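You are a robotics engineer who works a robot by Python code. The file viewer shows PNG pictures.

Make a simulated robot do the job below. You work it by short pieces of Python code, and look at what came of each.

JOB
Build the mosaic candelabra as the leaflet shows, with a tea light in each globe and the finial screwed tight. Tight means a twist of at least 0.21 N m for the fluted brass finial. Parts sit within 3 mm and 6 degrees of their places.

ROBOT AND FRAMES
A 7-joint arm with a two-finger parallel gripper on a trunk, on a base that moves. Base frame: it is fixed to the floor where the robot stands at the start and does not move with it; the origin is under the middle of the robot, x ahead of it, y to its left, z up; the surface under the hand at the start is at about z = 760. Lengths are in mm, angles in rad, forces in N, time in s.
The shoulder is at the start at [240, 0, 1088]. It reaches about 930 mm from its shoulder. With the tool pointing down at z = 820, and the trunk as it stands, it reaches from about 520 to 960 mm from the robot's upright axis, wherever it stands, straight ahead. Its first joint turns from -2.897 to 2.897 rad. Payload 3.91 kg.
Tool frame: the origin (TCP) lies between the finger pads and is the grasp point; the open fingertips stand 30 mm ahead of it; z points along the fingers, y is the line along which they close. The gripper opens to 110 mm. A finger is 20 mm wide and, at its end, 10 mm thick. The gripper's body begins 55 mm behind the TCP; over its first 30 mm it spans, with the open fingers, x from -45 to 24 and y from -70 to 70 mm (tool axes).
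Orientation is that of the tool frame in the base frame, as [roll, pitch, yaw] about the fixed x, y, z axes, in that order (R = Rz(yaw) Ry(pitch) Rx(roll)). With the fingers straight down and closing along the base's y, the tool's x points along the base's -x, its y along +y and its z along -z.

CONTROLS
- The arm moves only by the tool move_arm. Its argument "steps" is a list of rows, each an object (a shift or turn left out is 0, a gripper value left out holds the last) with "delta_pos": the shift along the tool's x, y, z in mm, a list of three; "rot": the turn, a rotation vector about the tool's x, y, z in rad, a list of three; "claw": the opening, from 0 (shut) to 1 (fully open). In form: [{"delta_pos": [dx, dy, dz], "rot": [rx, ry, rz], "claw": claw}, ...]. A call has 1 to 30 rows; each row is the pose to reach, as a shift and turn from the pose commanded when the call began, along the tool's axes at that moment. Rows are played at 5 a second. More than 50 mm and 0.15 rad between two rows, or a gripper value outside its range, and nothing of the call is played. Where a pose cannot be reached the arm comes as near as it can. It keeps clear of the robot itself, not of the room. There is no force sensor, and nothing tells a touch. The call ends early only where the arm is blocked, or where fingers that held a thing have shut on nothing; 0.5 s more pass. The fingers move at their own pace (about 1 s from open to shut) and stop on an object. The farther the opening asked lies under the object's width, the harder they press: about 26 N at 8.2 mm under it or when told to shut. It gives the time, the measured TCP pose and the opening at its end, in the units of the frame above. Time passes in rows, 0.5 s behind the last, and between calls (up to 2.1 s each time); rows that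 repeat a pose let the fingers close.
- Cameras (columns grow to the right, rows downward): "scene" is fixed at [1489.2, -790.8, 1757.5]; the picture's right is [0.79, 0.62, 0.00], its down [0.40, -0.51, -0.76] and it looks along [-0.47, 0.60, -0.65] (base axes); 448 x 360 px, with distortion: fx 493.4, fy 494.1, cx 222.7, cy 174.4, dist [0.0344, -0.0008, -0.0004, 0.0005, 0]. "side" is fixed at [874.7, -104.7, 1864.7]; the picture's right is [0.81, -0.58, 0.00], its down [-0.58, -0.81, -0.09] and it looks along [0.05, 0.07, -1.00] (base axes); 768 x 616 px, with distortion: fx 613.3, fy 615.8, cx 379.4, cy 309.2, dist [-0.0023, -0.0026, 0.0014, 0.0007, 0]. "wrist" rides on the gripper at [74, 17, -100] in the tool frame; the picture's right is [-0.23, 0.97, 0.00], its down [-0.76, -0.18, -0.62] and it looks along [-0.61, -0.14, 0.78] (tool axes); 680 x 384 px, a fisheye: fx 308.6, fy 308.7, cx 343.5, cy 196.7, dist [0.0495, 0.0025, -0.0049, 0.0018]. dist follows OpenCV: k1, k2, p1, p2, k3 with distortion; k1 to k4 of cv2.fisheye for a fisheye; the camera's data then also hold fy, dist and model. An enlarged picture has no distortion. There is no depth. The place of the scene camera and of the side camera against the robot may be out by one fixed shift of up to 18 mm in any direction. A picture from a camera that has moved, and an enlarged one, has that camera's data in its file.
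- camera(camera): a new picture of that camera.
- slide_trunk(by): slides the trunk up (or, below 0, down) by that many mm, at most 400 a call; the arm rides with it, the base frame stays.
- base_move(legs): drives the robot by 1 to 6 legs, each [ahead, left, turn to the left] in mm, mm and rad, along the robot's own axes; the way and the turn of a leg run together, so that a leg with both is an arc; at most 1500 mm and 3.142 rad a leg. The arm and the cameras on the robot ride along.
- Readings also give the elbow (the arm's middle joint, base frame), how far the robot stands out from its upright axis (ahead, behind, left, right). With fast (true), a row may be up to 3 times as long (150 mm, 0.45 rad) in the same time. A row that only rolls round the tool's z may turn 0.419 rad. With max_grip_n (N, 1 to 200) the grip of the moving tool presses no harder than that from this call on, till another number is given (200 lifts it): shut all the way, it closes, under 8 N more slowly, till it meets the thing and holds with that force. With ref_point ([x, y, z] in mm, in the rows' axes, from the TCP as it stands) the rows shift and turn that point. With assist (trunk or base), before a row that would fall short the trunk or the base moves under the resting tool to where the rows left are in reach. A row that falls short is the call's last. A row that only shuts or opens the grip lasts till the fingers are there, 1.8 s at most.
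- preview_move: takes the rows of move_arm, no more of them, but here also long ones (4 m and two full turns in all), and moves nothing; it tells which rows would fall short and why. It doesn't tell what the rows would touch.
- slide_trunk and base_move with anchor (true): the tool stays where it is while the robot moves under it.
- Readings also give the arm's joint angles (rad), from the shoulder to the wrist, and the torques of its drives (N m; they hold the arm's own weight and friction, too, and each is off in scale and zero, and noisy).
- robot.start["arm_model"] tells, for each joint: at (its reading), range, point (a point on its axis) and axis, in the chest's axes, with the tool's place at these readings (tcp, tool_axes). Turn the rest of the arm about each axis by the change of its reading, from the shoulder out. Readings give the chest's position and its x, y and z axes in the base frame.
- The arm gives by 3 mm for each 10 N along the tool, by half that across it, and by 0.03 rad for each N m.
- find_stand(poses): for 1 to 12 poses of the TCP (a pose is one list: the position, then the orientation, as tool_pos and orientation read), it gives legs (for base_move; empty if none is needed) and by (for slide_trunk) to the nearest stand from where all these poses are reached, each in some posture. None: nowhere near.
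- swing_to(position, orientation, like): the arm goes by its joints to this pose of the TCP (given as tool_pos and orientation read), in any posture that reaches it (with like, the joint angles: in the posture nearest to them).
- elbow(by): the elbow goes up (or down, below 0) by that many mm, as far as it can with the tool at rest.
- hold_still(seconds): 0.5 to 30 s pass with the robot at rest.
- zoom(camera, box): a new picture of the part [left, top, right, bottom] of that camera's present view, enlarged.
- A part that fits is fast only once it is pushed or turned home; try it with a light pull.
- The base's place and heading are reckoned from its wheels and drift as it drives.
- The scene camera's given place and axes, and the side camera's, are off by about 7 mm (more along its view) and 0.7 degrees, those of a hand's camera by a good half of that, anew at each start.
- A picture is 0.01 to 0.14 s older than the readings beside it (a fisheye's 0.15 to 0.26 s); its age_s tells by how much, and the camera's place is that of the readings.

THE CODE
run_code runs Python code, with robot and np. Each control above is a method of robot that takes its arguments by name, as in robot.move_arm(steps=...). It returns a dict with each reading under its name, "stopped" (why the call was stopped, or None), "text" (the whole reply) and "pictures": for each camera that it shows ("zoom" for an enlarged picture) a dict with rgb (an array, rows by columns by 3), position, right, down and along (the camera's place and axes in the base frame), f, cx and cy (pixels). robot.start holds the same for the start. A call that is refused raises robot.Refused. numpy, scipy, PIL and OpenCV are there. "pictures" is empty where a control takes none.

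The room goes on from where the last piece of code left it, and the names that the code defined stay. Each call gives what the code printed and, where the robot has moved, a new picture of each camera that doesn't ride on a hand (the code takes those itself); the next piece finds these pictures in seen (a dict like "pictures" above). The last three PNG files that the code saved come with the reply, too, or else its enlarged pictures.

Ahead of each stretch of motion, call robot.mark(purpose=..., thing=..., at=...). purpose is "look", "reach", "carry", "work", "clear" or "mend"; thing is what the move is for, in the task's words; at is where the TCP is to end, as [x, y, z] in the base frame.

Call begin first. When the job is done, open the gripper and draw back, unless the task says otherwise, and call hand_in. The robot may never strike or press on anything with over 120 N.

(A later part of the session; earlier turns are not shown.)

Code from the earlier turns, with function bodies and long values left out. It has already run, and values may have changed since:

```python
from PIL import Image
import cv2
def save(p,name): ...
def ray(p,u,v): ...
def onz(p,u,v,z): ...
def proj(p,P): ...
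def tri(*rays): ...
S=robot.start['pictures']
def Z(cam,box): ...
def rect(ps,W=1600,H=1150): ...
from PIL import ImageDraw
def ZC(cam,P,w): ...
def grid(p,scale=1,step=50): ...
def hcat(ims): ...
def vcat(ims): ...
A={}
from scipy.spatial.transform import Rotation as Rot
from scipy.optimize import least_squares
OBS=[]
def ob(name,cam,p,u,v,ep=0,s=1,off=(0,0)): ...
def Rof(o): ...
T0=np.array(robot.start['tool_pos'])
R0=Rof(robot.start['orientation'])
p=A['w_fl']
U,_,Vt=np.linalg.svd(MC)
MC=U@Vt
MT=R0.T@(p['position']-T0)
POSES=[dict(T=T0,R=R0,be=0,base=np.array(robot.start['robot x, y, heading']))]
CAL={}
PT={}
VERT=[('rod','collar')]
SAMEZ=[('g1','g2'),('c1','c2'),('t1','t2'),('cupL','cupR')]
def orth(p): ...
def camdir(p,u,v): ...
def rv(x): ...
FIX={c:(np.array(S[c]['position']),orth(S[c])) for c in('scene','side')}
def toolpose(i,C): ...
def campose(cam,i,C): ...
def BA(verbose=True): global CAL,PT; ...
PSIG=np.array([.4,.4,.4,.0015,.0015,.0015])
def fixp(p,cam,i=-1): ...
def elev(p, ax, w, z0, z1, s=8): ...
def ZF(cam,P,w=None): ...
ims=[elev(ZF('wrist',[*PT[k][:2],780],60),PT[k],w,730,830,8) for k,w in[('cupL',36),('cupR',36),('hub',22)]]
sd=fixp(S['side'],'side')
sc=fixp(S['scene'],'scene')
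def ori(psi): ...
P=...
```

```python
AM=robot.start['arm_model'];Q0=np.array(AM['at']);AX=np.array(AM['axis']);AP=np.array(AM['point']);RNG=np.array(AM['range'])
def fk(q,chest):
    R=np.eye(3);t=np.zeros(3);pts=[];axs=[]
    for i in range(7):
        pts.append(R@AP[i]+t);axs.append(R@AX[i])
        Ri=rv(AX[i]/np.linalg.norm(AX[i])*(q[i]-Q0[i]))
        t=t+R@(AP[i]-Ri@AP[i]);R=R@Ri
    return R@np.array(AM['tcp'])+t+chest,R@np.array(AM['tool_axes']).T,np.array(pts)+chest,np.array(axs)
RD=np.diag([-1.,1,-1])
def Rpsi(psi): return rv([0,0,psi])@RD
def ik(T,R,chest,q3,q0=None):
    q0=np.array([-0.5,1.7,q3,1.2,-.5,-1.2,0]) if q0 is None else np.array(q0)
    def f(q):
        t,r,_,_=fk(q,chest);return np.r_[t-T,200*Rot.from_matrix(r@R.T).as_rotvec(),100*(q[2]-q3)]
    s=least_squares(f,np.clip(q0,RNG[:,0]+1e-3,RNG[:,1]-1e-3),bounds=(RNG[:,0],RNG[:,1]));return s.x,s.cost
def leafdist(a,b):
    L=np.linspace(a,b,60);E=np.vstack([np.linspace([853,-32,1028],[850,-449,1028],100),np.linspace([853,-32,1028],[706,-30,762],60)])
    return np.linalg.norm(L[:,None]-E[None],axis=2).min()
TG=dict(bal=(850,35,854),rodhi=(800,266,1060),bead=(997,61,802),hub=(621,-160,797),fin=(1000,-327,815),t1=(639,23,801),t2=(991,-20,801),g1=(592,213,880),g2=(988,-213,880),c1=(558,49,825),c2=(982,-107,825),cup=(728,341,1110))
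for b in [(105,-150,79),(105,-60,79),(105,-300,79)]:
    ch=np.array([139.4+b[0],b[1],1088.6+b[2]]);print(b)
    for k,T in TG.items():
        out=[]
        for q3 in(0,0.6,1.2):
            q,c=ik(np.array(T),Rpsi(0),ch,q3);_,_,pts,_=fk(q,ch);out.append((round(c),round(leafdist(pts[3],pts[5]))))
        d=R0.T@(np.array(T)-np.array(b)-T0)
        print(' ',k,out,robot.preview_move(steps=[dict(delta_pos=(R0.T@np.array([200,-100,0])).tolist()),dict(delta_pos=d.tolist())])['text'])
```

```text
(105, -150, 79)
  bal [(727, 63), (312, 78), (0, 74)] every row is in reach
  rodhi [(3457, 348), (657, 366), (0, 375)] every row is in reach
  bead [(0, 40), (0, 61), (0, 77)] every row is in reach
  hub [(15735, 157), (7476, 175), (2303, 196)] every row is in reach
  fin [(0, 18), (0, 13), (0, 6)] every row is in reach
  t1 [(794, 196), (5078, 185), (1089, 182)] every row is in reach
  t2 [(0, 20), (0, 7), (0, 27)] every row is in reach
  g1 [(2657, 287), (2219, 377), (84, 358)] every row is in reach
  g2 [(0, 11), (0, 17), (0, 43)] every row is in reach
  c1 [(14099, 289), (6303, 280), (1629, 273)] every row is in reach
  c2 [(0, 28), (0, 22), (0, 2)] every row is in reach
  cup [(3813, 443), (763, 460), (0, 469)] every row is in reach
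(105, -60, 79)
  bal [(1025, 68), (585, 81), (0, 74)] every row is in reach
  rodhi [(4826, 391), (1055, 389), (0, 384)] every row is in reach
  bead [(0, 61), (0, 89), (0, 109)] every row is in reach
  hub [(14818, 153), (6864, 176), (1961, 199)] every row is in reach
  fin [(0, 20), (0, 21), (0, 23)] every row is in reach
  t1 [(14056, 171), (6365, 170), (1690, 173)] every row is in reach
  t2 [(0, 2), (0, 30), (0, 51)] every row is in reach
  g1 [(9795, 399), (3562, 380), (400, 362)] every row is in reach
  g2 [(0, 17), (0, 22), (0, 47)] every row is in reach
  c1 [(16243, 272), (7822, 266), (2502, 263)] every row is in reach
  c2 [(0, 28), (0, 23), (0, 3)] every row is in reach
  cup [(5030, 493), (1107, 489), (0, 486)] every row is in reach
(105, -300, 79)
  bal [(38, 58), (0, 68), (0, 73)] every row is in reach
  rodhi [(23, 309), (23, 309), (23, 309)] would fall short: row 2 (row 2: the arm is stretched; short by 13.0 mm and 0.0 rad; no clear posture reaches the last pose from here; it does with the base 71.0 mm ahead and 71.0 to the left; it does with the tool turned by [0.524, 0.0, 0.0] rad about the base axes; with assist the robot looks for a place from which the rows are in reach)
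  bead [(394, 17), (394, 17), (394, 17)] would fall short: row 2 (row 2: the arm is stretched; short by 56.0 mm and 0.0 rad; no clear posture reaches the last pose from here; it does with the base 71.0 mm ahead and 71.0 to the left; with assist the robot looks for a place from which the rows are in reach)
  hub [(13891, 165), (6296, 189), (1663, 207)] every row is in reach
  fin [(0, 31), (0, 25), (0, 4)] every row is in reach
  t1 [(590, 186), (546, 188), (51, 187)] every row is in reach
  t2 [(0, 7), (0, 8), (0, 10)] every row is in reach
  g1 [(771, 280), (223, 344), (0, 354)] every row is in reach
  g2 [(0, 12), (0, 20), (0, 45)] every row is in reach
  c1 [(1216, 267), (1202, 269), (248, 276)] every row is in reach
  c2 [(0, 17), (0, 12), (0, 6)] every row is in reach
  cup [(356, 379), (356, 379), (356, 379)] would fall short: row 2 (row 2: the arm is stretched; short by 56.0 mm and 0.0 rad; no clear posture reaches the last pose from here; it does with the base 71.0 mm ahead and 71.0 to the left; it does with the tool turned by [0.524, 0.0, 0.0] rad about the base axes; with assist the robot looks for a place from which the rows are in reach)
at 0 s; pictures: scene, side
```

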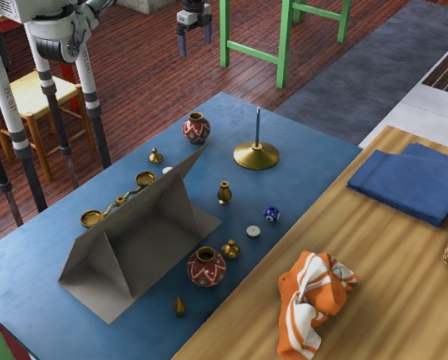

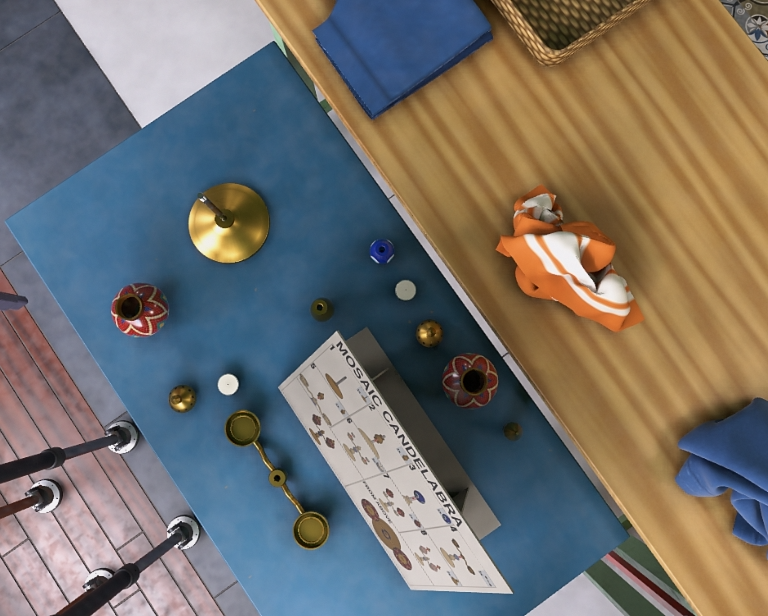

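```python
def ikb(T,R,ch,q3):
    az=np.arctan2(T[1]-ch[1],T[0]-ch[0]-100)
    sg=np.sign(q3)
    return ik(np.array(T,float),R,ch,q3,[-az-0.4*sg,1.6,q3,1.2,-q3,-1.2,0])
for b in [(105,-150,79),(115,-200,79),(115,-300,79),(200,-150,79),(105,-150,0)]:
    ch=np.array([139.4+b[0],b[1],1088.6+b[2]]);print(b)
    for k,T in TG.items():
        out=[]
        for q3 in(1.6,2.0,2.3,2.55):
            q,c=ikb(T,Rpsi(0),ch,q3);_,_,pts,_=fk(q,ch);out.append((round(c),round(leafdist(pts[4],pts[5])),round(pts[3][2])))
        print(' ',k,out,q.round(2))
```

```text
(105, -150, 79)
  bal [(0, 74, 1074), (0, 74, 1205), (0, 74, 1276), (0, 74, 1313)] [-0.77  2.07  2.55  1.61 -2.31 -0.72 -0.23]
  rodhi [(0, 384, 1243), (0, 384, 1320), (14, 386, 1350), (233, 392, 1347)] [-1.1   2.16  2.43  1.12 -2.55 -1.31  0.43]
  bead [(0, 96, 1083), (0, 98, 1117), (0, 97, 1139), (0, 95, 1153)] [-0.5   1.61  2.55  0.66 -2.46 -1.08  0.1 ]
  hub [(527, 212, 891), (0, 224, 979), (0, 225, 1235), (0, 226, 1313)] [-0.62  2.07  2.55  2.41 -1.13 -0.57 -1.77]
  fin [(0, 25, 1088), (0, 52, 1130), (0, 67, 1157), (0, 75, 1175)] [ 0.05  1.67  2.55  0.76 -2.45 -1.05 -0.51]
  t1 [(56, 184, 880), (0, 185, 1107), (0, 185, 1261), (0, 185, 1323)] [-1.12  2.1   2.55  2.24 -1.47 -0.51 -0.9 ]
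  t2 [(0, 47, 1076), (0, 54, 1130), (0, 59, 1165), (0, 64, 1186)] [-0.45  1.7   2.55  0.9  -2.41 -0.97 -0.11]
  g1 [(0, 354, 1059), (0, 354, 1255), (0, 354, 1341), (167, 353, 1347)] [-1.59  2.16  2.39  1.98 -2.04 -0.69  0.12]
  g2 [(0, 71, 1120), (0, 105, 1190), (0, 119, 1233), (0, 126, 1258)] [-0.2   1.91  2.55  1.09 -2.46 -0.99 -0.43]
  c1 [(217, 271, 907), (0, 271, 1113), (0, 271, 1291), (5, 270, 1345)] [-1.39  2.16  2.52  2.41 -1.31 -0.52 -0.86]
  c2 [(0, 21, 1084), (0, 54, 1154), (0, 72, 1198), (0, 81, 1225)] [-0.37  1.81  2.55  1.08 -2.4  -0.93 -0.3 ]
  cup [(0, 486, 1272), (0, 487, 1339), (85, 490, 1351), (376, 490, 1347)] [-1.22  2.16  2.42  0.95 -2.58 -1.47  0.65]
(115, -200, 79)
  bal [(0, 74, 1078), (0, 74, 1203), (0, 74, 1271), (0, 74, 1308)] [-0.86  2.05  2.55  1.57 -2.32 -0.74 -0.11]
  rodhi [(0, 382, 1236), (0, 384, 1300), (0, 384, 1335), (16, 385, 1345)] [-1.11  2.16  2.52  1.05 -2.62 -1.28  0.55]
  bead [(0, 78, 1085), (0, 81, 1111), (0, 81, 1128), (0, 79, 1139)] [-0.54  1.57  2.55  0.55 -2.47 -1.12  0.21]
  hub [(603, 211, 893), (0, 230, 917), (0, 229, 1231), (0, 230, 1311)] [-0.81  2.06  2.55  2.43 -1.1  -0.58 -1.61]
  fin [(0, 22, 1083), (0, 57, 1140), (0, 75, 1177), (0, 84, 1199)] [-0.07  1.74  2.55  0.94 -2.42 -0.98 -0.51]
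  t1 [(7, 185, 878), (0, 185, 1121), (0, 185, 1262), (0, 185, 1321)] [-1.24  2.09  2.55  2.18 -1.56 -0.51 -0.66]
  t2 [(0, 36, 1077), (0, 45, 1129), (0, 53, 1163), (0, 60, 1184)] [-0.52  1.7   2.55  0.88 -2.41 -0.98 -0.02]
  g1 [(0, 354, 1077), (0, 354, 1246), (0, 354, 1326), (57, 354, 1346)] [-1.58  2.16  2.46  1.85 -2.19 -0.7   0.33]
  g2 [(0, 70, 1118), (0, 106, 1196), (0, 121, 1242), (0, 128, 1269)] [-0.3   1.94  2.55  1.17 -2.45 -0.96 -0.38]
  c1 [(76, 272, 902), (0, 271, 1143), (0, 271, 1295), (6, 270, 1345)] [-1.51  2.16  2.52  2.32 -1.46 -0.51 -0.57]
  c2 [(0, 20, 1083), (0, 53, 1156), (0, 72, 1201), (0, 82, 1229)] [-0.45  1.82  2.55  1.11 -2.39 -0.92 -0.23]
  cup [(0, 475, 1260), (0, 479, 1311), (0, 479, 1339), (17, 475, 1345)] [-1.22  2.16  2.53  0.88 -2.64 -1.42  0.75]
(115, -300, 79)
  bal [(0, 74, 1093), (0, 74, 1189), (0, 74, 1246), (0, 74, 1278)] [-0.95  1.96  2.55  1.34 -2.38 -0.85  0.15]
  rodhi [(3, 324, 1216), (3, 327, 1216), (3, 328, 1216), (3, 327, 1216)] [-0.96  1.79  2.55  0.2  -2.56 -1.61  0.85]
  bead [(241, 27, 1089), (241, 29, 1089), (241, 30, 1089), (241, 30, 1089)] [-0.57  1.43  2.55  0.2  -2.52 -1.19  0.45]
  hub [(307, 219, 885), (0, 230, 1046), (0, 230, 1246), (0, 230, 1316)] [-1.11  2.08  2.55  2.35 -1.25 -0.54 -1.15]
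  fin [(0, 18, 1080), (0, 55, 1145), (0, 75, 1186), (0, 86, 1211)] [-0.24  1.77  2.55  1.02 -2.4  -0.94 -0.39]
  t1 [(0, 185, 952), (0, 185, 1149), (0, 185, 1258), (0, 185, 1309)] [-1.37  2.05  2.55  1.96 -1.87 -0.54 -0.16]
  t2 [(0, 8, 1085), (0, 23, 1108), (0, 33, 1123), (0, 40, 1133)] [-0.56  1.56  2.55  0.52 -2.48 -1.13  0.25]
  g1 [(0, 354, 1105), (0, 354, 1221), (0, 354, 1284), (0, 354, 1317)] [-1.54  2.08  2.55  1.52 -2.39 -0.8   0.65]
  g2 [(0, 69, 1119), (0, 101, 1193), (0, 117, 1238), (0, 125, 1264)] [-0.44  1.92  2.55  1.14 -2.46 -0.97 -0.21]
  c1 [(0, 271, 953), (0, 271, 1178), (0, 271, 1290), (0, 271, 1339)] [-1.57  2.15  2.55  2.08 -1.86 -0.51 -0.01]
  c2 [(0, 21, 1089), (0, 48, 1148), (0, 64, 1185), (0, 74, 1209)] [-0.57  1.77  2.55  0.96 -2.42 -0.98 -0.02]
  cup [(269, 397, 1239), (269, 401, 1239), (269, 401, 1239), (269, 400, 1239)] [-1.1   1.85  2.55  0.2  -2.57 -1.61  0.99]
(200, -150, 79)
  bal [(0, 74, 1031), (0, 74, 1220), (0, 74, 1311), (9, 74, 1345)] [-0.94  2.16  2.52  1.94 -2.1  -0.6  -0.4 ]
  rodhi [(0, 384, 1265), (7, 385, 1358), (452, 389, 1356), (1311, 396, 1353)] [-1.45  2.16  2.13  1.41 -2.34 -1.3   0.36]
  bead [(0, 129, 1057), (0, 134, 1149), (0, 135, 1205), (0, 133, 1239)] [-0.72  1.85  2.55  1.29 -2.31 -0.81 -0.12]
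  hub [(1805, 190, 972), (415, 194, 985), (211, 186, 1132), (210, 180, 1265)] [-0.72  1.93  2.55  2.57 -0.93 -0.75 -1.9 ]
  fin [(0, 18, 1062), (0, 87, 1161), (0, 110, 1220), (0, 116, 1254)] [-0.06  1.89  2.55  1.35 -2.31 -0.8  -0.8 ]
  t1 [(623, 181, 897), (0, 185, 923), (0, 185, 1235), (0, 185, 1315)] [-1.38  2.07  2.55  2.45 -1.09 -0.58 -1.07]
  t2 [(0, 74, 1044), (0, 83, 1152), (0, 91, 1218), (0, 96, 1255)] [-0.62  1.9   2.55  1.43 -2.25 -0.75 -0.33]
  g1 [(0, 354, 1028), (0, 354, 1263), (4, 354, 1350), (313, 353, 1349)] [-1.88  2.16  2.33  2.13 -1.87 -0.68  0.15]
  g2 [(0, 63, 1102), (0, 125, 1225), (0, 139, 1291), (0, 142, 1325)] [-0.3   2.1   2.55  1.57 -2.38 -0.77 -0.63]
  c1 [(709, 274, 920), (5, 271, 952), (2, 270, 1265), (2, 270, 1341)] [-1.7   2.15  2.55  2.57 -1.04 -0.57 -0.84]
  c2 [(0, 24, 1052), (0, 69, 1177), (0, 94, 1248), (0, 104, 1287)] [-0.5   1.99  2.55  1.56 -2.25 -0.72 -0.52]
  cup [(0, 487, 1295), (49, 489, 1359), (634, 494, 1357), (1550, 499, 1353)] [-1.55  2.16  2.13  1.2  -2.39 -1.47  0.62]
(105, -150, 0)
  bal [(0, 74, 1070), (0, 74, 1199), (0, 74, 1260), (117, 75, 1268)] [-0.84  2.16  2.43  1.61 -2.37 -0.89 -0.18]
  rodhi [(0, 383, 1212), (0, 384, 1276), (222, 388, 1274), (600, 386, 1268)] [-1.03  2.16  2.41  0.86 -2.58 -1.58  0.5 ]
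  bead [(0, 106, 1046), (0, 103, 1091), (0, 99, 1119), (0, 94, 1137)] [-0.53  1.79  2.55  0.8  -2.49 -1.12  0.07]
  hub [(57, 211, 868), (0, 225, 1171), (30, 228, 1272), (435, 225, 1271)] [-0.82  2.16  2.29  2.5  -1.4  -0.68 -1.53]
  fin [(0, 9, 1053), (0, 42, 1104), (0, 58, 1135), (0, 67, 1155)] [ 0.02  1.84  2.55  0.87 -2.5  -1.11 -0.52]
  t1 [(0, 185, 896), (0, 185, 1189), (28, 183, 1272), (442, 176, 1271)] [-1.33  2.16  2.29  2.3  -1.67 -0.68 -0.69]
  t2 [(0, 54, 1042), (0, 53, 1105), (0, 55, 1144), (0, 57, 1167)] [-0.47  1.87  2.55  1.01 -2.47 -1.03 -0.11]
  g1 [(0, 354, 1099), (0, 354, 1273), (338, 353, 1276), (1183, 353, 1275)] [-1.77  2.16  2.11  1.97 -2.07 -0.95  0.16]
  g2 [(0, 61, 1092), (0, 96, 1164), (0, 111, 1204), (0, 117, 1228)] [-0.2   2.05  2.55  1.13 -2.55 -1.08 -0.4 ]
  c1 [(0, 271, 893), (0, 271, 1245), (210, 266, 1275), (914, 261, 1273)] [-1.69  2.16  2.17  2.47 -1.56 -0.76 -0.6 ]
  c2 [(0, 11, 1055), (0, 47, 1131), (0, 65, 1176), (0, 74, 1202)] [-0.38  1.97  2.55  1.16 -2.48 -1.   -0.27]
  cup [(0, 479, 1234), (9, 481, 1279), (271, 475, 1273), (509, 460, 1267)] [-1.12  2.16  2.48  0.65 -2.63 -1.73  0.73]
at 0 s; pictures: none, as the robot has not moved
```

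```python
CMD=np.array([*T0,0,0,0,110.])  # x y z psi leanx leany opening  (reported frame)
BE=0; LAST=robot.start; LOG=[]
def Rw(w): return rv([w[4],w[5],0])@Rpsi(w[3])
def W(prev,p=None,psi=None,lean=None,g=None,v=45,d=None,z=None,r=40):
    w=np.r_[prev[:7],v,r].astype(float)
    if p is not None:w[:len(p)]=p
    if d is not None:w[:3]+=d
    if z is not None:w[2]=z
    if psi is not None:w[3]=psi
    if lean is not None:w[4:6]=lean
    if g is not None:w[6]=g
    return w
def plan(*specs,acc=2.0,wmax=0.14):
    ws=[np.r_[CMD,45,0]]
    for s in specs:ws.append(W(ws[-1],**s))
    pts=[ws[0][:7]];vs=[]
    def seg(a,b,v,n=60):
        for t in np.linspace(0,1,n+1)[1:]:pts.append(a+(b-a)*t);vs.append(v)
    for i in range(1,len(ws)):
        a,b=ws[i-1][:7],ws[i][:7]
        if i==len(ws)-1 or ws[i][8]==0:seg(pts[-1],b,ws[i][7]);continue
        c=ws[i+1][:7];l1=np.linalg.norm((b-a)[:3])+1e-6;l2=np.linalg.norm((c-b)[:3])+1e-6
        p=b+(a-b)*min(ws[i][8]/l1,0.5 if i>1 else .9);q=b+(c-b)*min(ws[i][8]/l2,0.5 if i<len(ws)-2 else .9)
        seg(pts[-1],p,ws[i][7])
        for t in np.linspace(0,1,31)[1:]:pts.append((1-t)**2*p+2*t*(1-t)*b+t*t*q);vs.append(ws[i][7]*(1-t)+ws[i+1][7]*t)
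    pts=np.array(pts);dd=np.diff(pts,axis=0)
    ds=np.maximum(np.linalg.norm(dd[:,:3],axis=1)/np.array(vs),np.linalg.norm(dd[:,3:6],axis=1)/wmax)+1e-9
    s=np.r_[0,np.cumsum(ds)];L=s[-1];acc=min(acc,max(L,.5));n=int(np.ceil(L+acc));t=np.arange(1,n+1.);vv=L/(n-acc)
    st=np.where(t<acc,vv*t*t/2/acc,np.where(t>n-acc,L-vv*(n-t)**2/2/acc,vv*(t-acc/2)))
    out=np.array([np.interp(st,s,pts[:,k]) for k in range(7)]).T;out[-1]=pts[-1]
    return out
def rows(ws):
    R=Rw(CMD)
    return [dict(delta_pos=(R.T@(w[:3]-CMD[:3])).tolist(),rot=Rot.from_matrix(R.T@Rw(w)).as_rotvec().tolist(),claw=float(np.clip(w[6]/110,0,1))) for w in ws]
def note(r,pr=True):
    global LAST
    LAST=r;POSES.append(dict(T=np.array(r['tool_pos']),R=Rof(r['orientation']),be=BE,cmd=CMD.copy()))
    LOG.append({k:v for k,v in r.items() if k not in('pictures','text')})
    e=POSES[-1]['T']-CMD[:3];er=Rot.from_matrix(POSES[-1]['R']@Rw(CMD).T).as_rotvec()
    if pr:print('#',len(POSES)-1,'t',r['t'],'stop',r['stopped'],'pos',r['tool_pos'],'err',e.round(1),er.round(4),'grip',r['grip_width'],'\n  q',r['joint angles'],'tq',r['joint torques'],'elbow',r['elbow'],'chest',r['chest position'])
def play(ws,check=True,**kw):
    global CMD
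    ws=np.array(ws)
    for ch in np.array_split(ws,int(np.ceil(len(ws)/30))):
        st=rows(ch)
        if check:
            t=robot.preview_move(steps=st)['text']
            if 'every row' not in t:raise Exception(t)
        r=robot.move_arm(steps=st,**kw);CMD=ch[-1].copy();note(r)
        if r['stopped']:print(r['text']);raise Exception('stopped')
    return r
def go(*specs,acc=2.0,**kw):
    ws=plan(*specs,acc=acc);print(len(ws),'rows');return play(ws,**kw)
def grip(g,**kw):
    w=CMD.copy();w[6]=g;return play([w],check=False,**kw)
def WP():
    p=robot.camera(camera='wrist')['pictures']['wrist'];return fixp(p,'wrist')
robot.mark(purpose='reach',thing='brass baluster',at=[849.7,35,854])
r=go(dict(p=[840,70,1010],psi=-1.45,g=50,r=50),dict(p=[849.7,40,945]))
print(r['text'],r['pictures'].keys())
p=robot.camera(camera='wrist')['pictures']['wrist'];P=POSES[-1]
print(P['R'].T@(p['position']-P['T']),MT,Rot.from_matrix(P['R'].T@orth(p)@MC.T).as_rotvec())
save(p,'w.png')
grid(Z('scene',[60,20,290,205]),2.5).save('a.png')
```

```text
14 rows
# 1 t 3.2 stop None pos [853.0, 39.4, 943.4] err [ 3.3 -0.6 -1.6] [-0.0021  0.0003  0.0004] grip 49.9 
  q [-0.712, 1.66, 1.522, 1.288, -1.644, -1.642, 0.866] tq [0.65, 20.63, -8.5, 0.13, 0.1, 0.22, 0.1] elbow [530.7, 207.2, 1121.7] chest [140.1, -0.1, 1087.4]
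t: 3.2
tool_pos: [853.0, 39.4, 943.4]
orientation: [-3.141, 0.002, 1.692]
grip_width: 49.9
joint angles: [-0.712, 1.66, 1.522, 1.288, -1.644, -1.642, 0.866]
joint torques: [0.65, 20.63, -8.5, 0.13, 0.1, 0.22, 0.1]
elbow: [530.7, 207.2, 1121.7]
joints allow a turn about the tool's z of: [2.094, -3.84]
trunk travel left (down, up): [-603.0, 79.0]
robot x, y, heading: [0.8, -0.7, 0.0]
stands out: [912.0, 340.0, 340.0, 340.0]
chest position: [140.1, -0.1, 1087.4]
chest axes: [[1.0, 0.0, 0.0], [0.0, 1.0, 0.0], [0.0, 0.0, 1.0]] dict_keys([])
[  74.13229697   19.06825541 -100.25978347] [ 71.75359094  18.72790643 -99.05482173] [ 0.00045659 -0.00091435 -0.00092881]
at 3 s; pictures: scene, side, w.png, a.png
```

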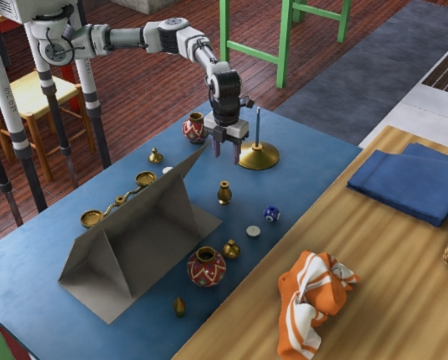

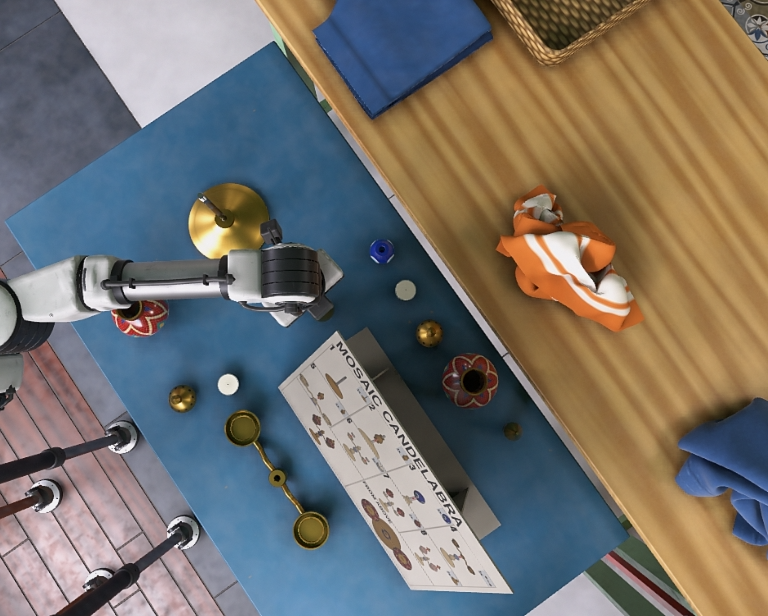

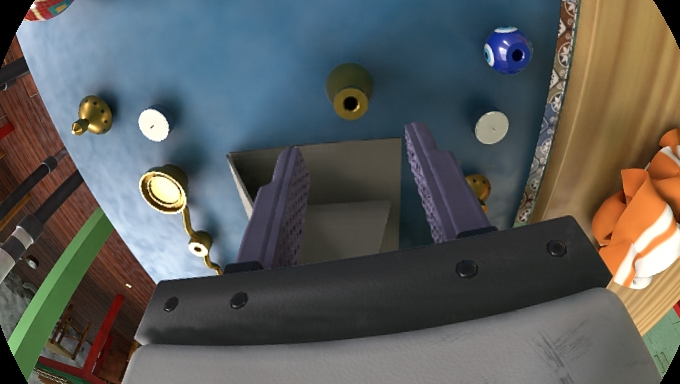

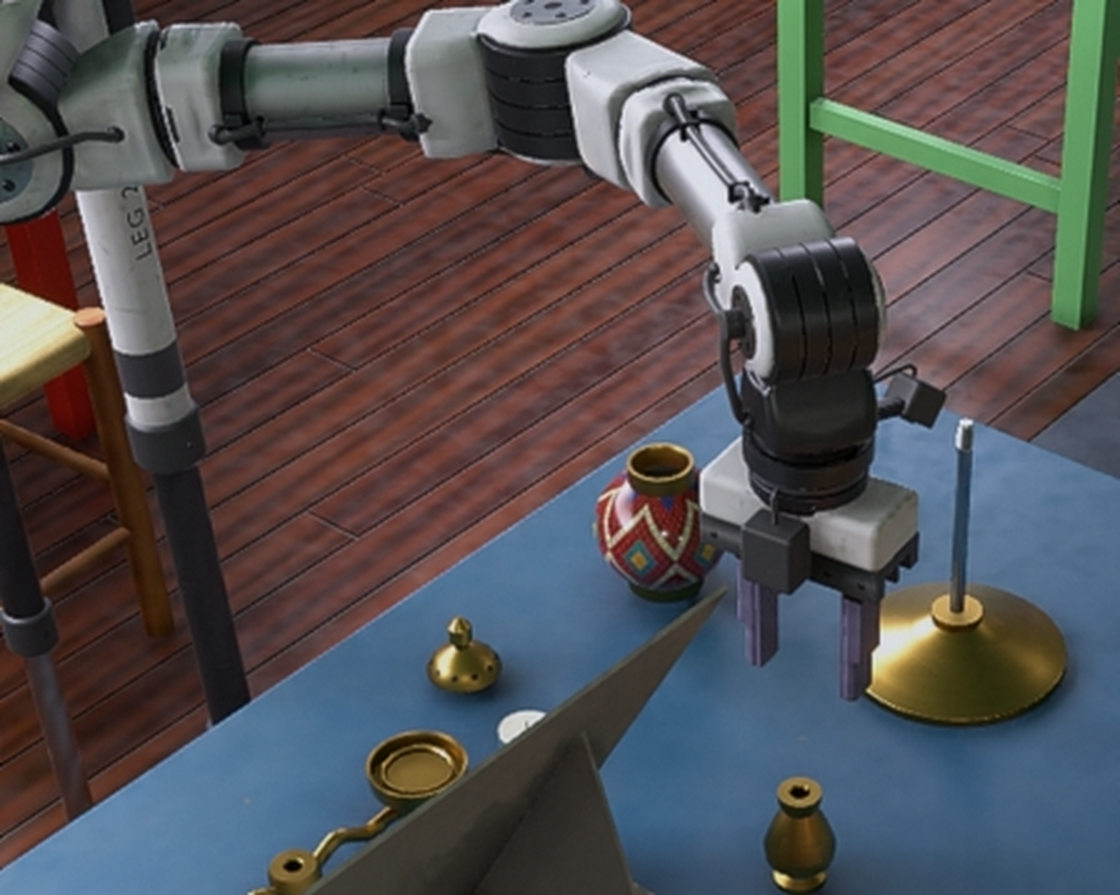

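```python
from scipy import ndimage as ndi
RAD=dict(bal=13,bead=12,t1=18.8,t2=18.8,g1=22.2,g2=22.2,hub=14,cupL=31.2,cupR=31.2,rod=4.0,collar=16.2,c1=2,c2=2,fin=2.1)
def circ(X,r,n=120,R=np.eye(3)):
    a=np.linspace(0,2*np.pi,n,endpoint=False);return np.array(X)+r*np.c_[np.cos(a),np.sin(a),0*a]@R.T
def ZA(cam,X,r):
    p=fixp(S[cam],cam);q=proj(p,circ(X,r+6));w=np.ptp(q,axis=0).max()*1.35
    return ZF(cam,X,max(w,dict(scene=70,side=110,wrist=60)[cam]))
def fitc(p,X,r,rng=3.,free_r=True):
    X=np.array(X,float)
    im=ndi.gaussian_filter(np.sqrt(p['rgb'].astype(np.float32)),(1.2,1.2,0));gx=np.gradient(im,axis=1);gy=np.gradient(im,axis=0)
    def nrm(q):
        t=np.roll(q,-1,0)-np.roll(q,1,0);t/=np.linalg.norm(t,axis=1)[:,None];return np.c_[t[:,1],-t[:,0]]
    def g(Q,n):
        a=cv2.remap(gx,Q[...,0].astype(np.float32),Q[...,1].astype(np.float32),cv2.INTER_LINEAR);b=cv2.remap(gy,Q[...,0].astype(np.float32),Q[...,1].astype(np.float32),cv2.INTER_LINEAR)
        return np.linalg.norm(a*n[None,:,0,None]+b*n[None,:,1,None],axis=2)
    q=proj(p,circ(X,r));n=nrm(q);dep=(X-p['position'])@p['along'];ppm=p['f']/dep
    k=np.arange(-int(rng*ppm),int(rng*ppm)+1,max(1,int(rng*ppm/40)));sh=np.array(np.meshgrid(k,k)).reshape(2,-1).T
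    sc=np.sqrt(g(q[None]+sh[:,None],n)).mean(1);s=sh[sc.argmax()]
    x=np.r_[s/ppm,r]
    def cq(x):return proj(p,circ(X+x[0]*p['right']+x[1]*p['down'],x[2]))
    for wdt in(4,2.5):
        q=cq(x);n=nrm(q);o=np.arange(-wdt,wdt+.01,.25);G=g(q[None]+o[:,None,None]*n[None],n);G=ndi.gaussian_filter1d(G,2,axis=0,mode='nearest');j=G.argmax(0);e=q+o[j][:,None]*n
        w=np.minimum(G.max(0)/np.median(G.max(0)),1)*((j>0)&(j<len(o)-1))
        x=least_squares(lambda y:np.r_[w*((cq(y)-e)*n).sum(1),(y[2]-r)*(1 if free_r else 300)],x,loss='soft_l1',f_scale=.5).x
    c=proj(p,X+x[0]*p['right']+x[1]*p['down'])[0];q=cq(x)
    h=max(np.ptp(q,axis=0).max()*.7,40);s=300/(2*h)
    M=np.array([[s,0,150-s*c[0]],[0,s,150-s*c[1]]]);t=Image.fromarray(cv2.warpAffine(p['rgb'],M,(300,300),flags=cv2.INTER_CUBIC));d=ImageDraw.Draw(t)
    for u,v in (np.vstack([q[::4],c])-c)*s+150:d.ellipse([u-1,v-1,u+1,v+1],fill='red')
    return c,x,t
def meas(items,add=True,rng=3.,name='m.png'):
    ts=[];out=[]
    for it in items:
        cam,n=it[:2];X=PT[n];r=RAD[n]
        p=ZA(cam,X,r);c,x,t=fitc(p,X,r,rng);ImageDraw.Draw(t).text((2,2),f'{cam} {n} {x.round(2)}',fill='yellow');ts.append(t);out.append(ray(p,*c))
        if add:ob(n,cam,p,c[0],c[1],len(POSES)-1)
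    vcat([hcat(ts[i:i+5]) for i in range(0,len(ts),5)]).save(name);return out
def picpose():
    p=robot.camera(camera='wrist')['pictures']['wrist'];R=orth(p)@MC.T;return p['position']-R@np.array([74,17,-100]),R
print(picpose()[0],fk(np.array(LAST['joint angles']),np.array([140,0,1088.]))[0],fk(np.array(robot.start['joint angles']),np.array([140,0,1088.]))[0])
meas([('wrist',n) for n in('bal','bead','t1','t2','cupL','hub','c1')],rng=5)
```

```text
[855.07313162  39.67848511 943.7339605 ] [853.70318743  39.77169885 945.07600002] [ 524.71697642  304.21217641 1067.44494118]
at 3 s; pictures: m.png
```

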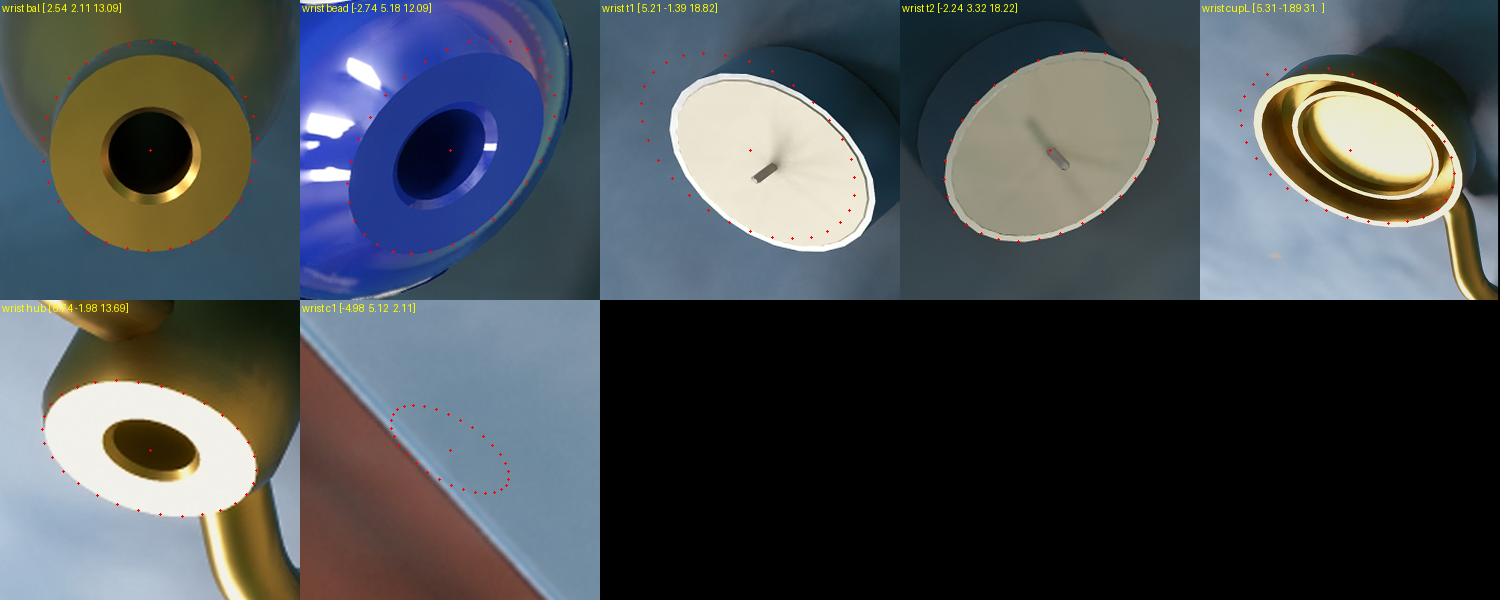

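```python
def drop(i,names=None,cam=None):
    OBS[:]=[o for o in OBS if not(o[5]==i and isinstance(o[0],str) and (names is None or o[0] in names) and (cam is None or o[1]==cam))]
PSIG=np.array([1.2,1.2,1.2,.002,.002,.002])
drop(1)
meas([('wrist',n) for n in('bal','t1','t2','cupL','hub')],rng=12)
BA(0);drop(1)
meas([('wrist',n) for n in('bal','bead','t1','t2','cupL','hub')],rng=3)
BA()
def gripview(cam,i=-1,sc=2):
    i%=len(POSES);T,R=toolpose(i,CAL);h=LAST['grip_width']/2
    p=ZF(cam,T+R@[0,0,10]);im=grid(p,sc);d=ImageDraw.Draw(im)
    for y in(-h,h):
        for x in(-10,10):
            u,v=(proj(p,T+R@np.array([x,y,30]))[0]+.5)*sc-.5
            d.ellipse([u-1.5,v-1.5,u+1.5,v+1.5],fill='yellow');print(x,y,round(u,1),round(v,1))
    return p,im
pg,im=gripview('scene',sc=3);im.save('a.png')
pc=ZF('wrist',PT['c1'],60);print(proj(pc,PT['c1']));grid(pc).save('b.png')
```

```text
cost 27.512794800883526
hub wrist 0 [-0.54 -0.29 -0.5 ]
(-10, -55, 30) scene 0 [ 0.55 -0.26 -0.02]
(10, 55, 30) scene 0 [-0.67 -0.43 -0.14]
scene [ 9.  -4.2  7.3] [-0.004   0.0065 -0.0026]
side [ 4.3 -9.8  1.8] [0.007  0.0005 0.0055]
wrist [ 3.4 -7.  -0.5] [-0.0001  0.0002  0.0011]
('p', 0) [ 0.5 -1.7 -3.3] [ 0.0009 -0.0008 -0.0024]
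('p', 1) [-0.6  1.8  3.2] [0.0004 0.0015 0.001 ]
{'rod': [801.6, 263.3, 942.6], 'collar': [801.6, 263.3, 797.1], 'bal': [850.9, 30.6, 826.7], 'bead': [998.9, 55.8, 794.8], 't2': [993.2, -25.8, 773.1], 'g2': [989.3, -219.5, 856.4], 'c2': [983.9, -113.3, 808.1], 'fin': [1000.9, -333.9, 822.9], 'g1': [592.7, 210.1, 856.4], 'c1': [557.2, 46.1, 808.1], 'hub': [620.6, -164.3, 781.5], 'cupL': [620.6, -59.8, 788.7], 'cupR': [620.5, -269.5, 788.7], 't1': [639.3, 19.3, 773.1]}
-10 -24.95 494.0 624.9
10 -24.95 560.4 556.5
-10 24.95 771.4 728.4
10 24.95 836.0 658.0
[[383.77236515 362.06641899]]
at 3 s; pictures: m.png, a.png, b.png
```

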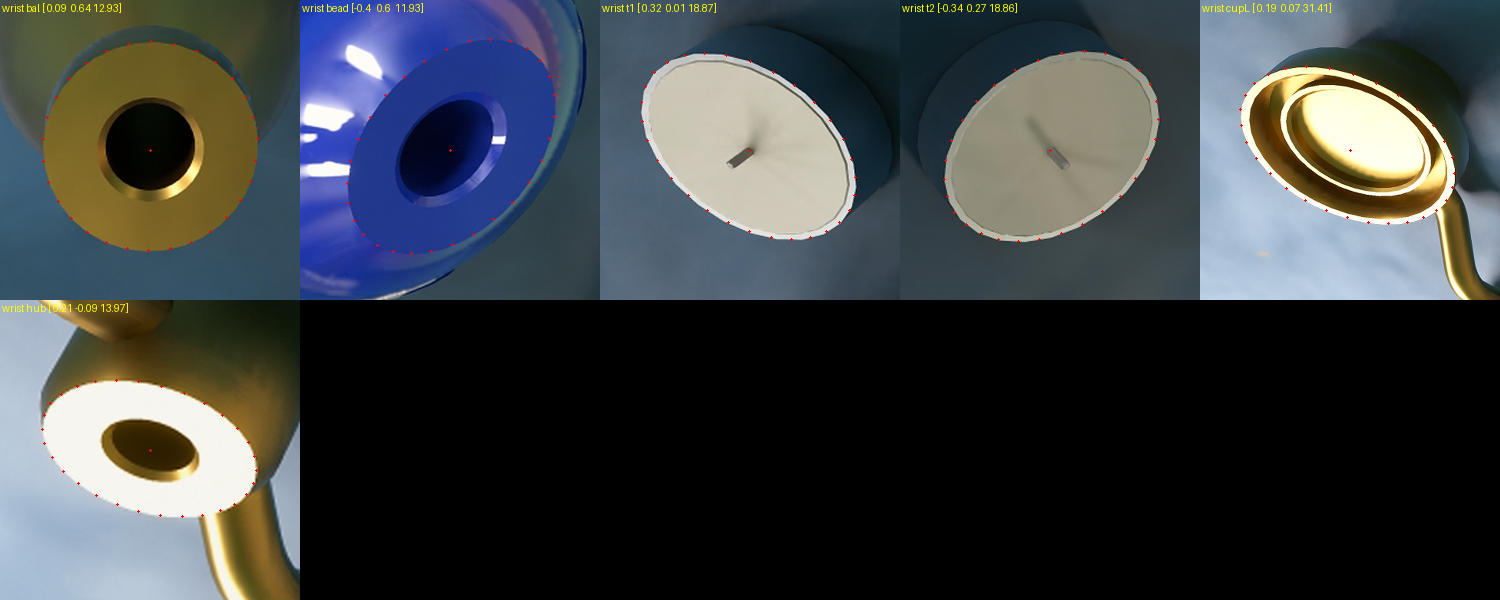

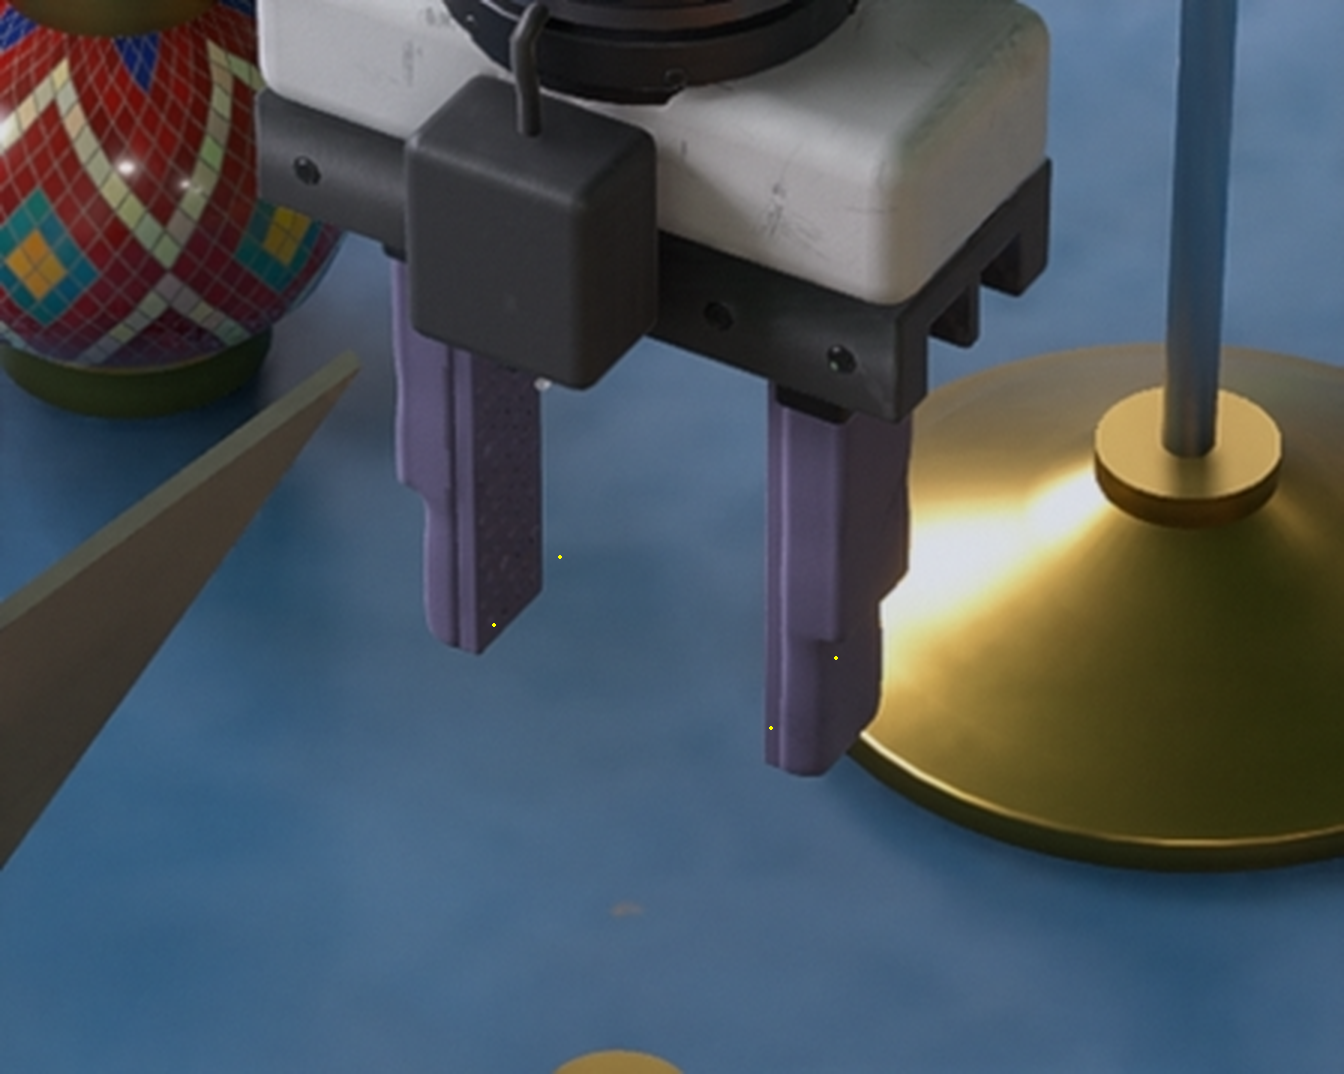

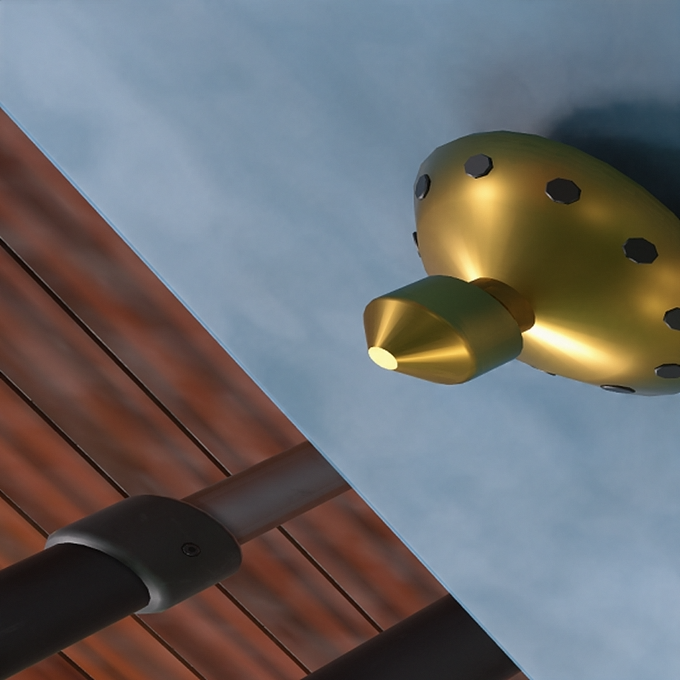

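```python
for q,u,v in [((-10,-25,30),480,656),((10,-25,30),543,591),((-10,25,30),765,762)]:
    ob(q,'scene',pg,u,v,1,3)
ob('c1','wrist',pc,383,358,1)
def BA(verbose=True):
    global CAL,PT
    names=[n for n in dict.fromkeys(o[0] for o in OBS) if isinstance(n,str)]
    keys=[('scene',6),('side',6),('wrist',6)]+[(('k',c),3) for c in('scene','side','wrist')]+[(('p',i),6) for i in sorted({o[5] for o in OBS if o[1]=='wrist' or not isinstance(o[0],str)})]+[(('b',j),3) for j in range(1,max(P['be'] for P in POSES)+1)]
    dirs=[camdir(o[2],o[3],o[4]) for o in OBS]
    dirs=[np.array([(o[3]-o[2].get('cx0',o[2]['cx']))/o[2].get('f0',o[2]['f']),(o[4]-o[2].get('cy0',o[2]['cy']))/o[2].get('f0',o[2]['f'])]) for o in OBS]
    x0=[CAL.get(k,np.zeros(n)) for k,n in keys]
    for n in names:
        rs=[ray(o[2],o[3],o[4]) for o in OBS if o[0]==n]
        x0.append(PT[n] if n in PT else tri(*rs)[0])
    P0={n:x for n,x in zip(names,x0[len(keys):])}
    x0=np.concatenate(x0)
    def unpack(x):
        C={};j=0
        for k,n in keys:C[k]=x[j:j+n];j+=n
        return C,{n:x[j+3*i:j+3*i+3] for i,n in enumerate(names)}
    def f(x,show=False):
        C,P=unpack(x);res=[];cc={}
        for o,xy in zip(OBS,dirs):
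            key=(o[1],o[5] if o[1]=='wrist' else 0)
            if key not in cc: cc[key]=campose(o[1],o[5],C)
            c,Rc=cc[key];k=C[('k',o[1])]
            d=np.array([(xy[0]-k[1])/(1+k[0]),(xy[1]-k[2])/(1+k[0]),1]);d/=np.sqrt(d@d)
            if isinstance(o[0],str):X=P[o[0]]
            else:
                T,R=toolpose(o[5],C)
                if o[0][0]=='L':
                    X=T+R@np.array([o[0][1],o[0][2],0]);n=np.cross(R[:,2],Rc@d);e=(X-c)@n/np.linalg.norm(n)
                    res.append([e/0.3]);
                    if show and abs(e)>0.5:print(o[0],o[1],o[5],round(e,2))
                    continue
                X=T+R@np.array(o[0],float)
            q=Rc.T@(X-c);L=np.sqrt(q@q);e=q-d*(q@d)
            sg=(0.12+0.0006*L if o[1]=='wrist' else 0.3) if isinstance(o[0],str) else (0.3 if o[1]=='wrist' else 0.5)
            res.append(e/sg)
            if show and np.linalg.norm(e)>0.5:print(o[0],o[1],o[5],e.round(2))
        for c in('scene','side'):res.append(C[c]/[12,12,12,.012,.012,.012])
        res.append(C['wrist']/[5,5,5,.008,.008,.008])
        for k,n in keys:
            if k[0]=='p':res.append(C[k]/PSIG)
            if k[0]=='k':res.append(C[k]/KSIG)
            if k[0]=='b':res.append((C[k]-C.get(('b',k[1]-1),0))/[5,5,.008])
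        for a,b in VERT:
            if a in P and b in P:res.append((P[a]-P[b])[:2]/0.1)
        for a,b in SAMEZ:
            if a in P and b in P:res.append([(P[a]-P[b])[2]/0.1])
        for n in names:res.append((P[n]-P0[n])/100)
        return np.concatenate(res)
    s=least_squares(f,x0,x_scale='jac',method='lm')
    CAL,Pn=unpack(s.x);PT.update(Pn)
    if verbose:
        print('cost',s.cost);f(s.x,True)
        for k,v in CAL.items():
            if verbose>1 or k[0]!='p' or k[1]>=len(POSES)-4:print(k,v[:3].round(4 if k[0] in'bk' else 1),v[3:].round(4))
        print({k:v.round(1).tolist() for k,v in PT.items()})
KSIG=np.array([.01,.005,.005])
def fixp(p,cam,i=-1):
    if i<0:i+=len(POSES)
    c,R=campose(cam,i,CAL);q=dict(p);q.update(position=c,right=R[:,0],down=R[:,1],along=R[:,2])
    k=CAL[('k',cam)];q.update(f0=p['f'],cx0=p['cx'],cy0=p['cy'],f=p['f']*(1+k[0]),cx=p['cx']+k[1]*p['f'],cy=p['cy']+k[2]*p['f'])
    if 'fy' in p:q['fy']=p['fy']*(1+k[0])
    return q
BA()
pf=fixp(Z('wrist',[230,100,480,280]),'wrist');im=grid(pf,2);d=ImageDraw.Draw(im);T,R=toolpose(1,CAL)
for y in(-25,25):
    for x in(-10,10):
        for z in(30,0,-20):
            u,v=(proj(pf,T+R@np.array([x,y,z]))[0]+.5)*2-.5;d.ellipse([u-1.5,v-1.5,u+1.5,v+1.5],fill='yellow');print(x,y,z,round(u),round(v))
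im.save('a.png')
```

```text
cost 55.84414304919665
collar wrist 0 [-0.93 -0.22  0.08]
c1 wrist 0 [0.52 0.64 0.48]
t1 wrist 0 [ 0.4  -0.27  0.19]
cupL wrist 0 [0.28 0.43 0.23]
hub wrist 0 [-0.28 -0.36 -0.27]
(-10, -55, 30) wrist 0 [0.56 0.08 0.16]
(-10, -55, 30) scene 0 [0.47 0.3  0.11]
(-10, 55, 30) scene 0 [ 0.62 -0.41 -0.09]
(10, 55, 30) scene 0 [-0.4  -0.53 -0.16]
(-10, -65, 30) scene 0 [0.33 0.77 0.21]
(-10, -25, 30) scene 1 [ 0.44 -0.51 -0.01]
(10, -25, 30) scene 1 [ 1.12 -1.23 -0.04]
(-10, 25, 30) scene 1 [-0.26 -0.47 -0.  ]
scene [0.7 8.1 1.6] [-0.0046  0.0065 -0.0028]
side [ 4.2 -5.1 -7.2] [0.0122 0.0016 0.006 ]
wrist [ 2.9 -7.  -0.2] [-0.0032  0.0065 -0.0012]
('k', 'scene') [0.     0.0005 0.    ] []
('k', 'side') [-0.0013 -0.0028 -0.0051] []
('k', 'wrist') [-0.0067  0.0038 -0.006 ] []
('p', 0) [ 1.7 -1.4 -2.5] [ 0.0022 -0.0027  0.0003]
('p', 1) [-1.8  1.4  2.5] [ 0.0021  0.005  -0.0005]
{'rod': [800.1, 263.9, 944.7], 'collar': [800.1, 263.9, 800.9], 'bal': [849.2, 32.8, 830.9], 'bead': [995.4, 57.9, 798.9], 't2': [989.7, -22.7, 777.3], 'g2': [986.0, -214.0, 859.5], 'c2': [980.6, -109.2, 812.0], 'fin': [997.3, -327.1, 826.5], 'g1': [593.1, 211.0, 859.5], 'c1': [558.3, 48.3, 812.0], 'hub': [621.4, -159.8, 786.0], 'cupL': [621.5, -56.5, 793.2], 'cupR': [621.5, -263.7, 793.2], 't1': [639.6, 21.6, 777.4]}
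-10 -25 30 454 628
-10 -25 0 426 827
-10 -25 -20 401 1003
10 -25 30 392 460
10 -25 0 349 645
10 -25 -20 310 814
-10 25 30 944 533
-10 25 0 1005 724
-10 25 -20 1060 897
10 25 30 921 347
10 25 0 985 521
10 25 -20 1043 682
at 3 s; pictures: a.png
```

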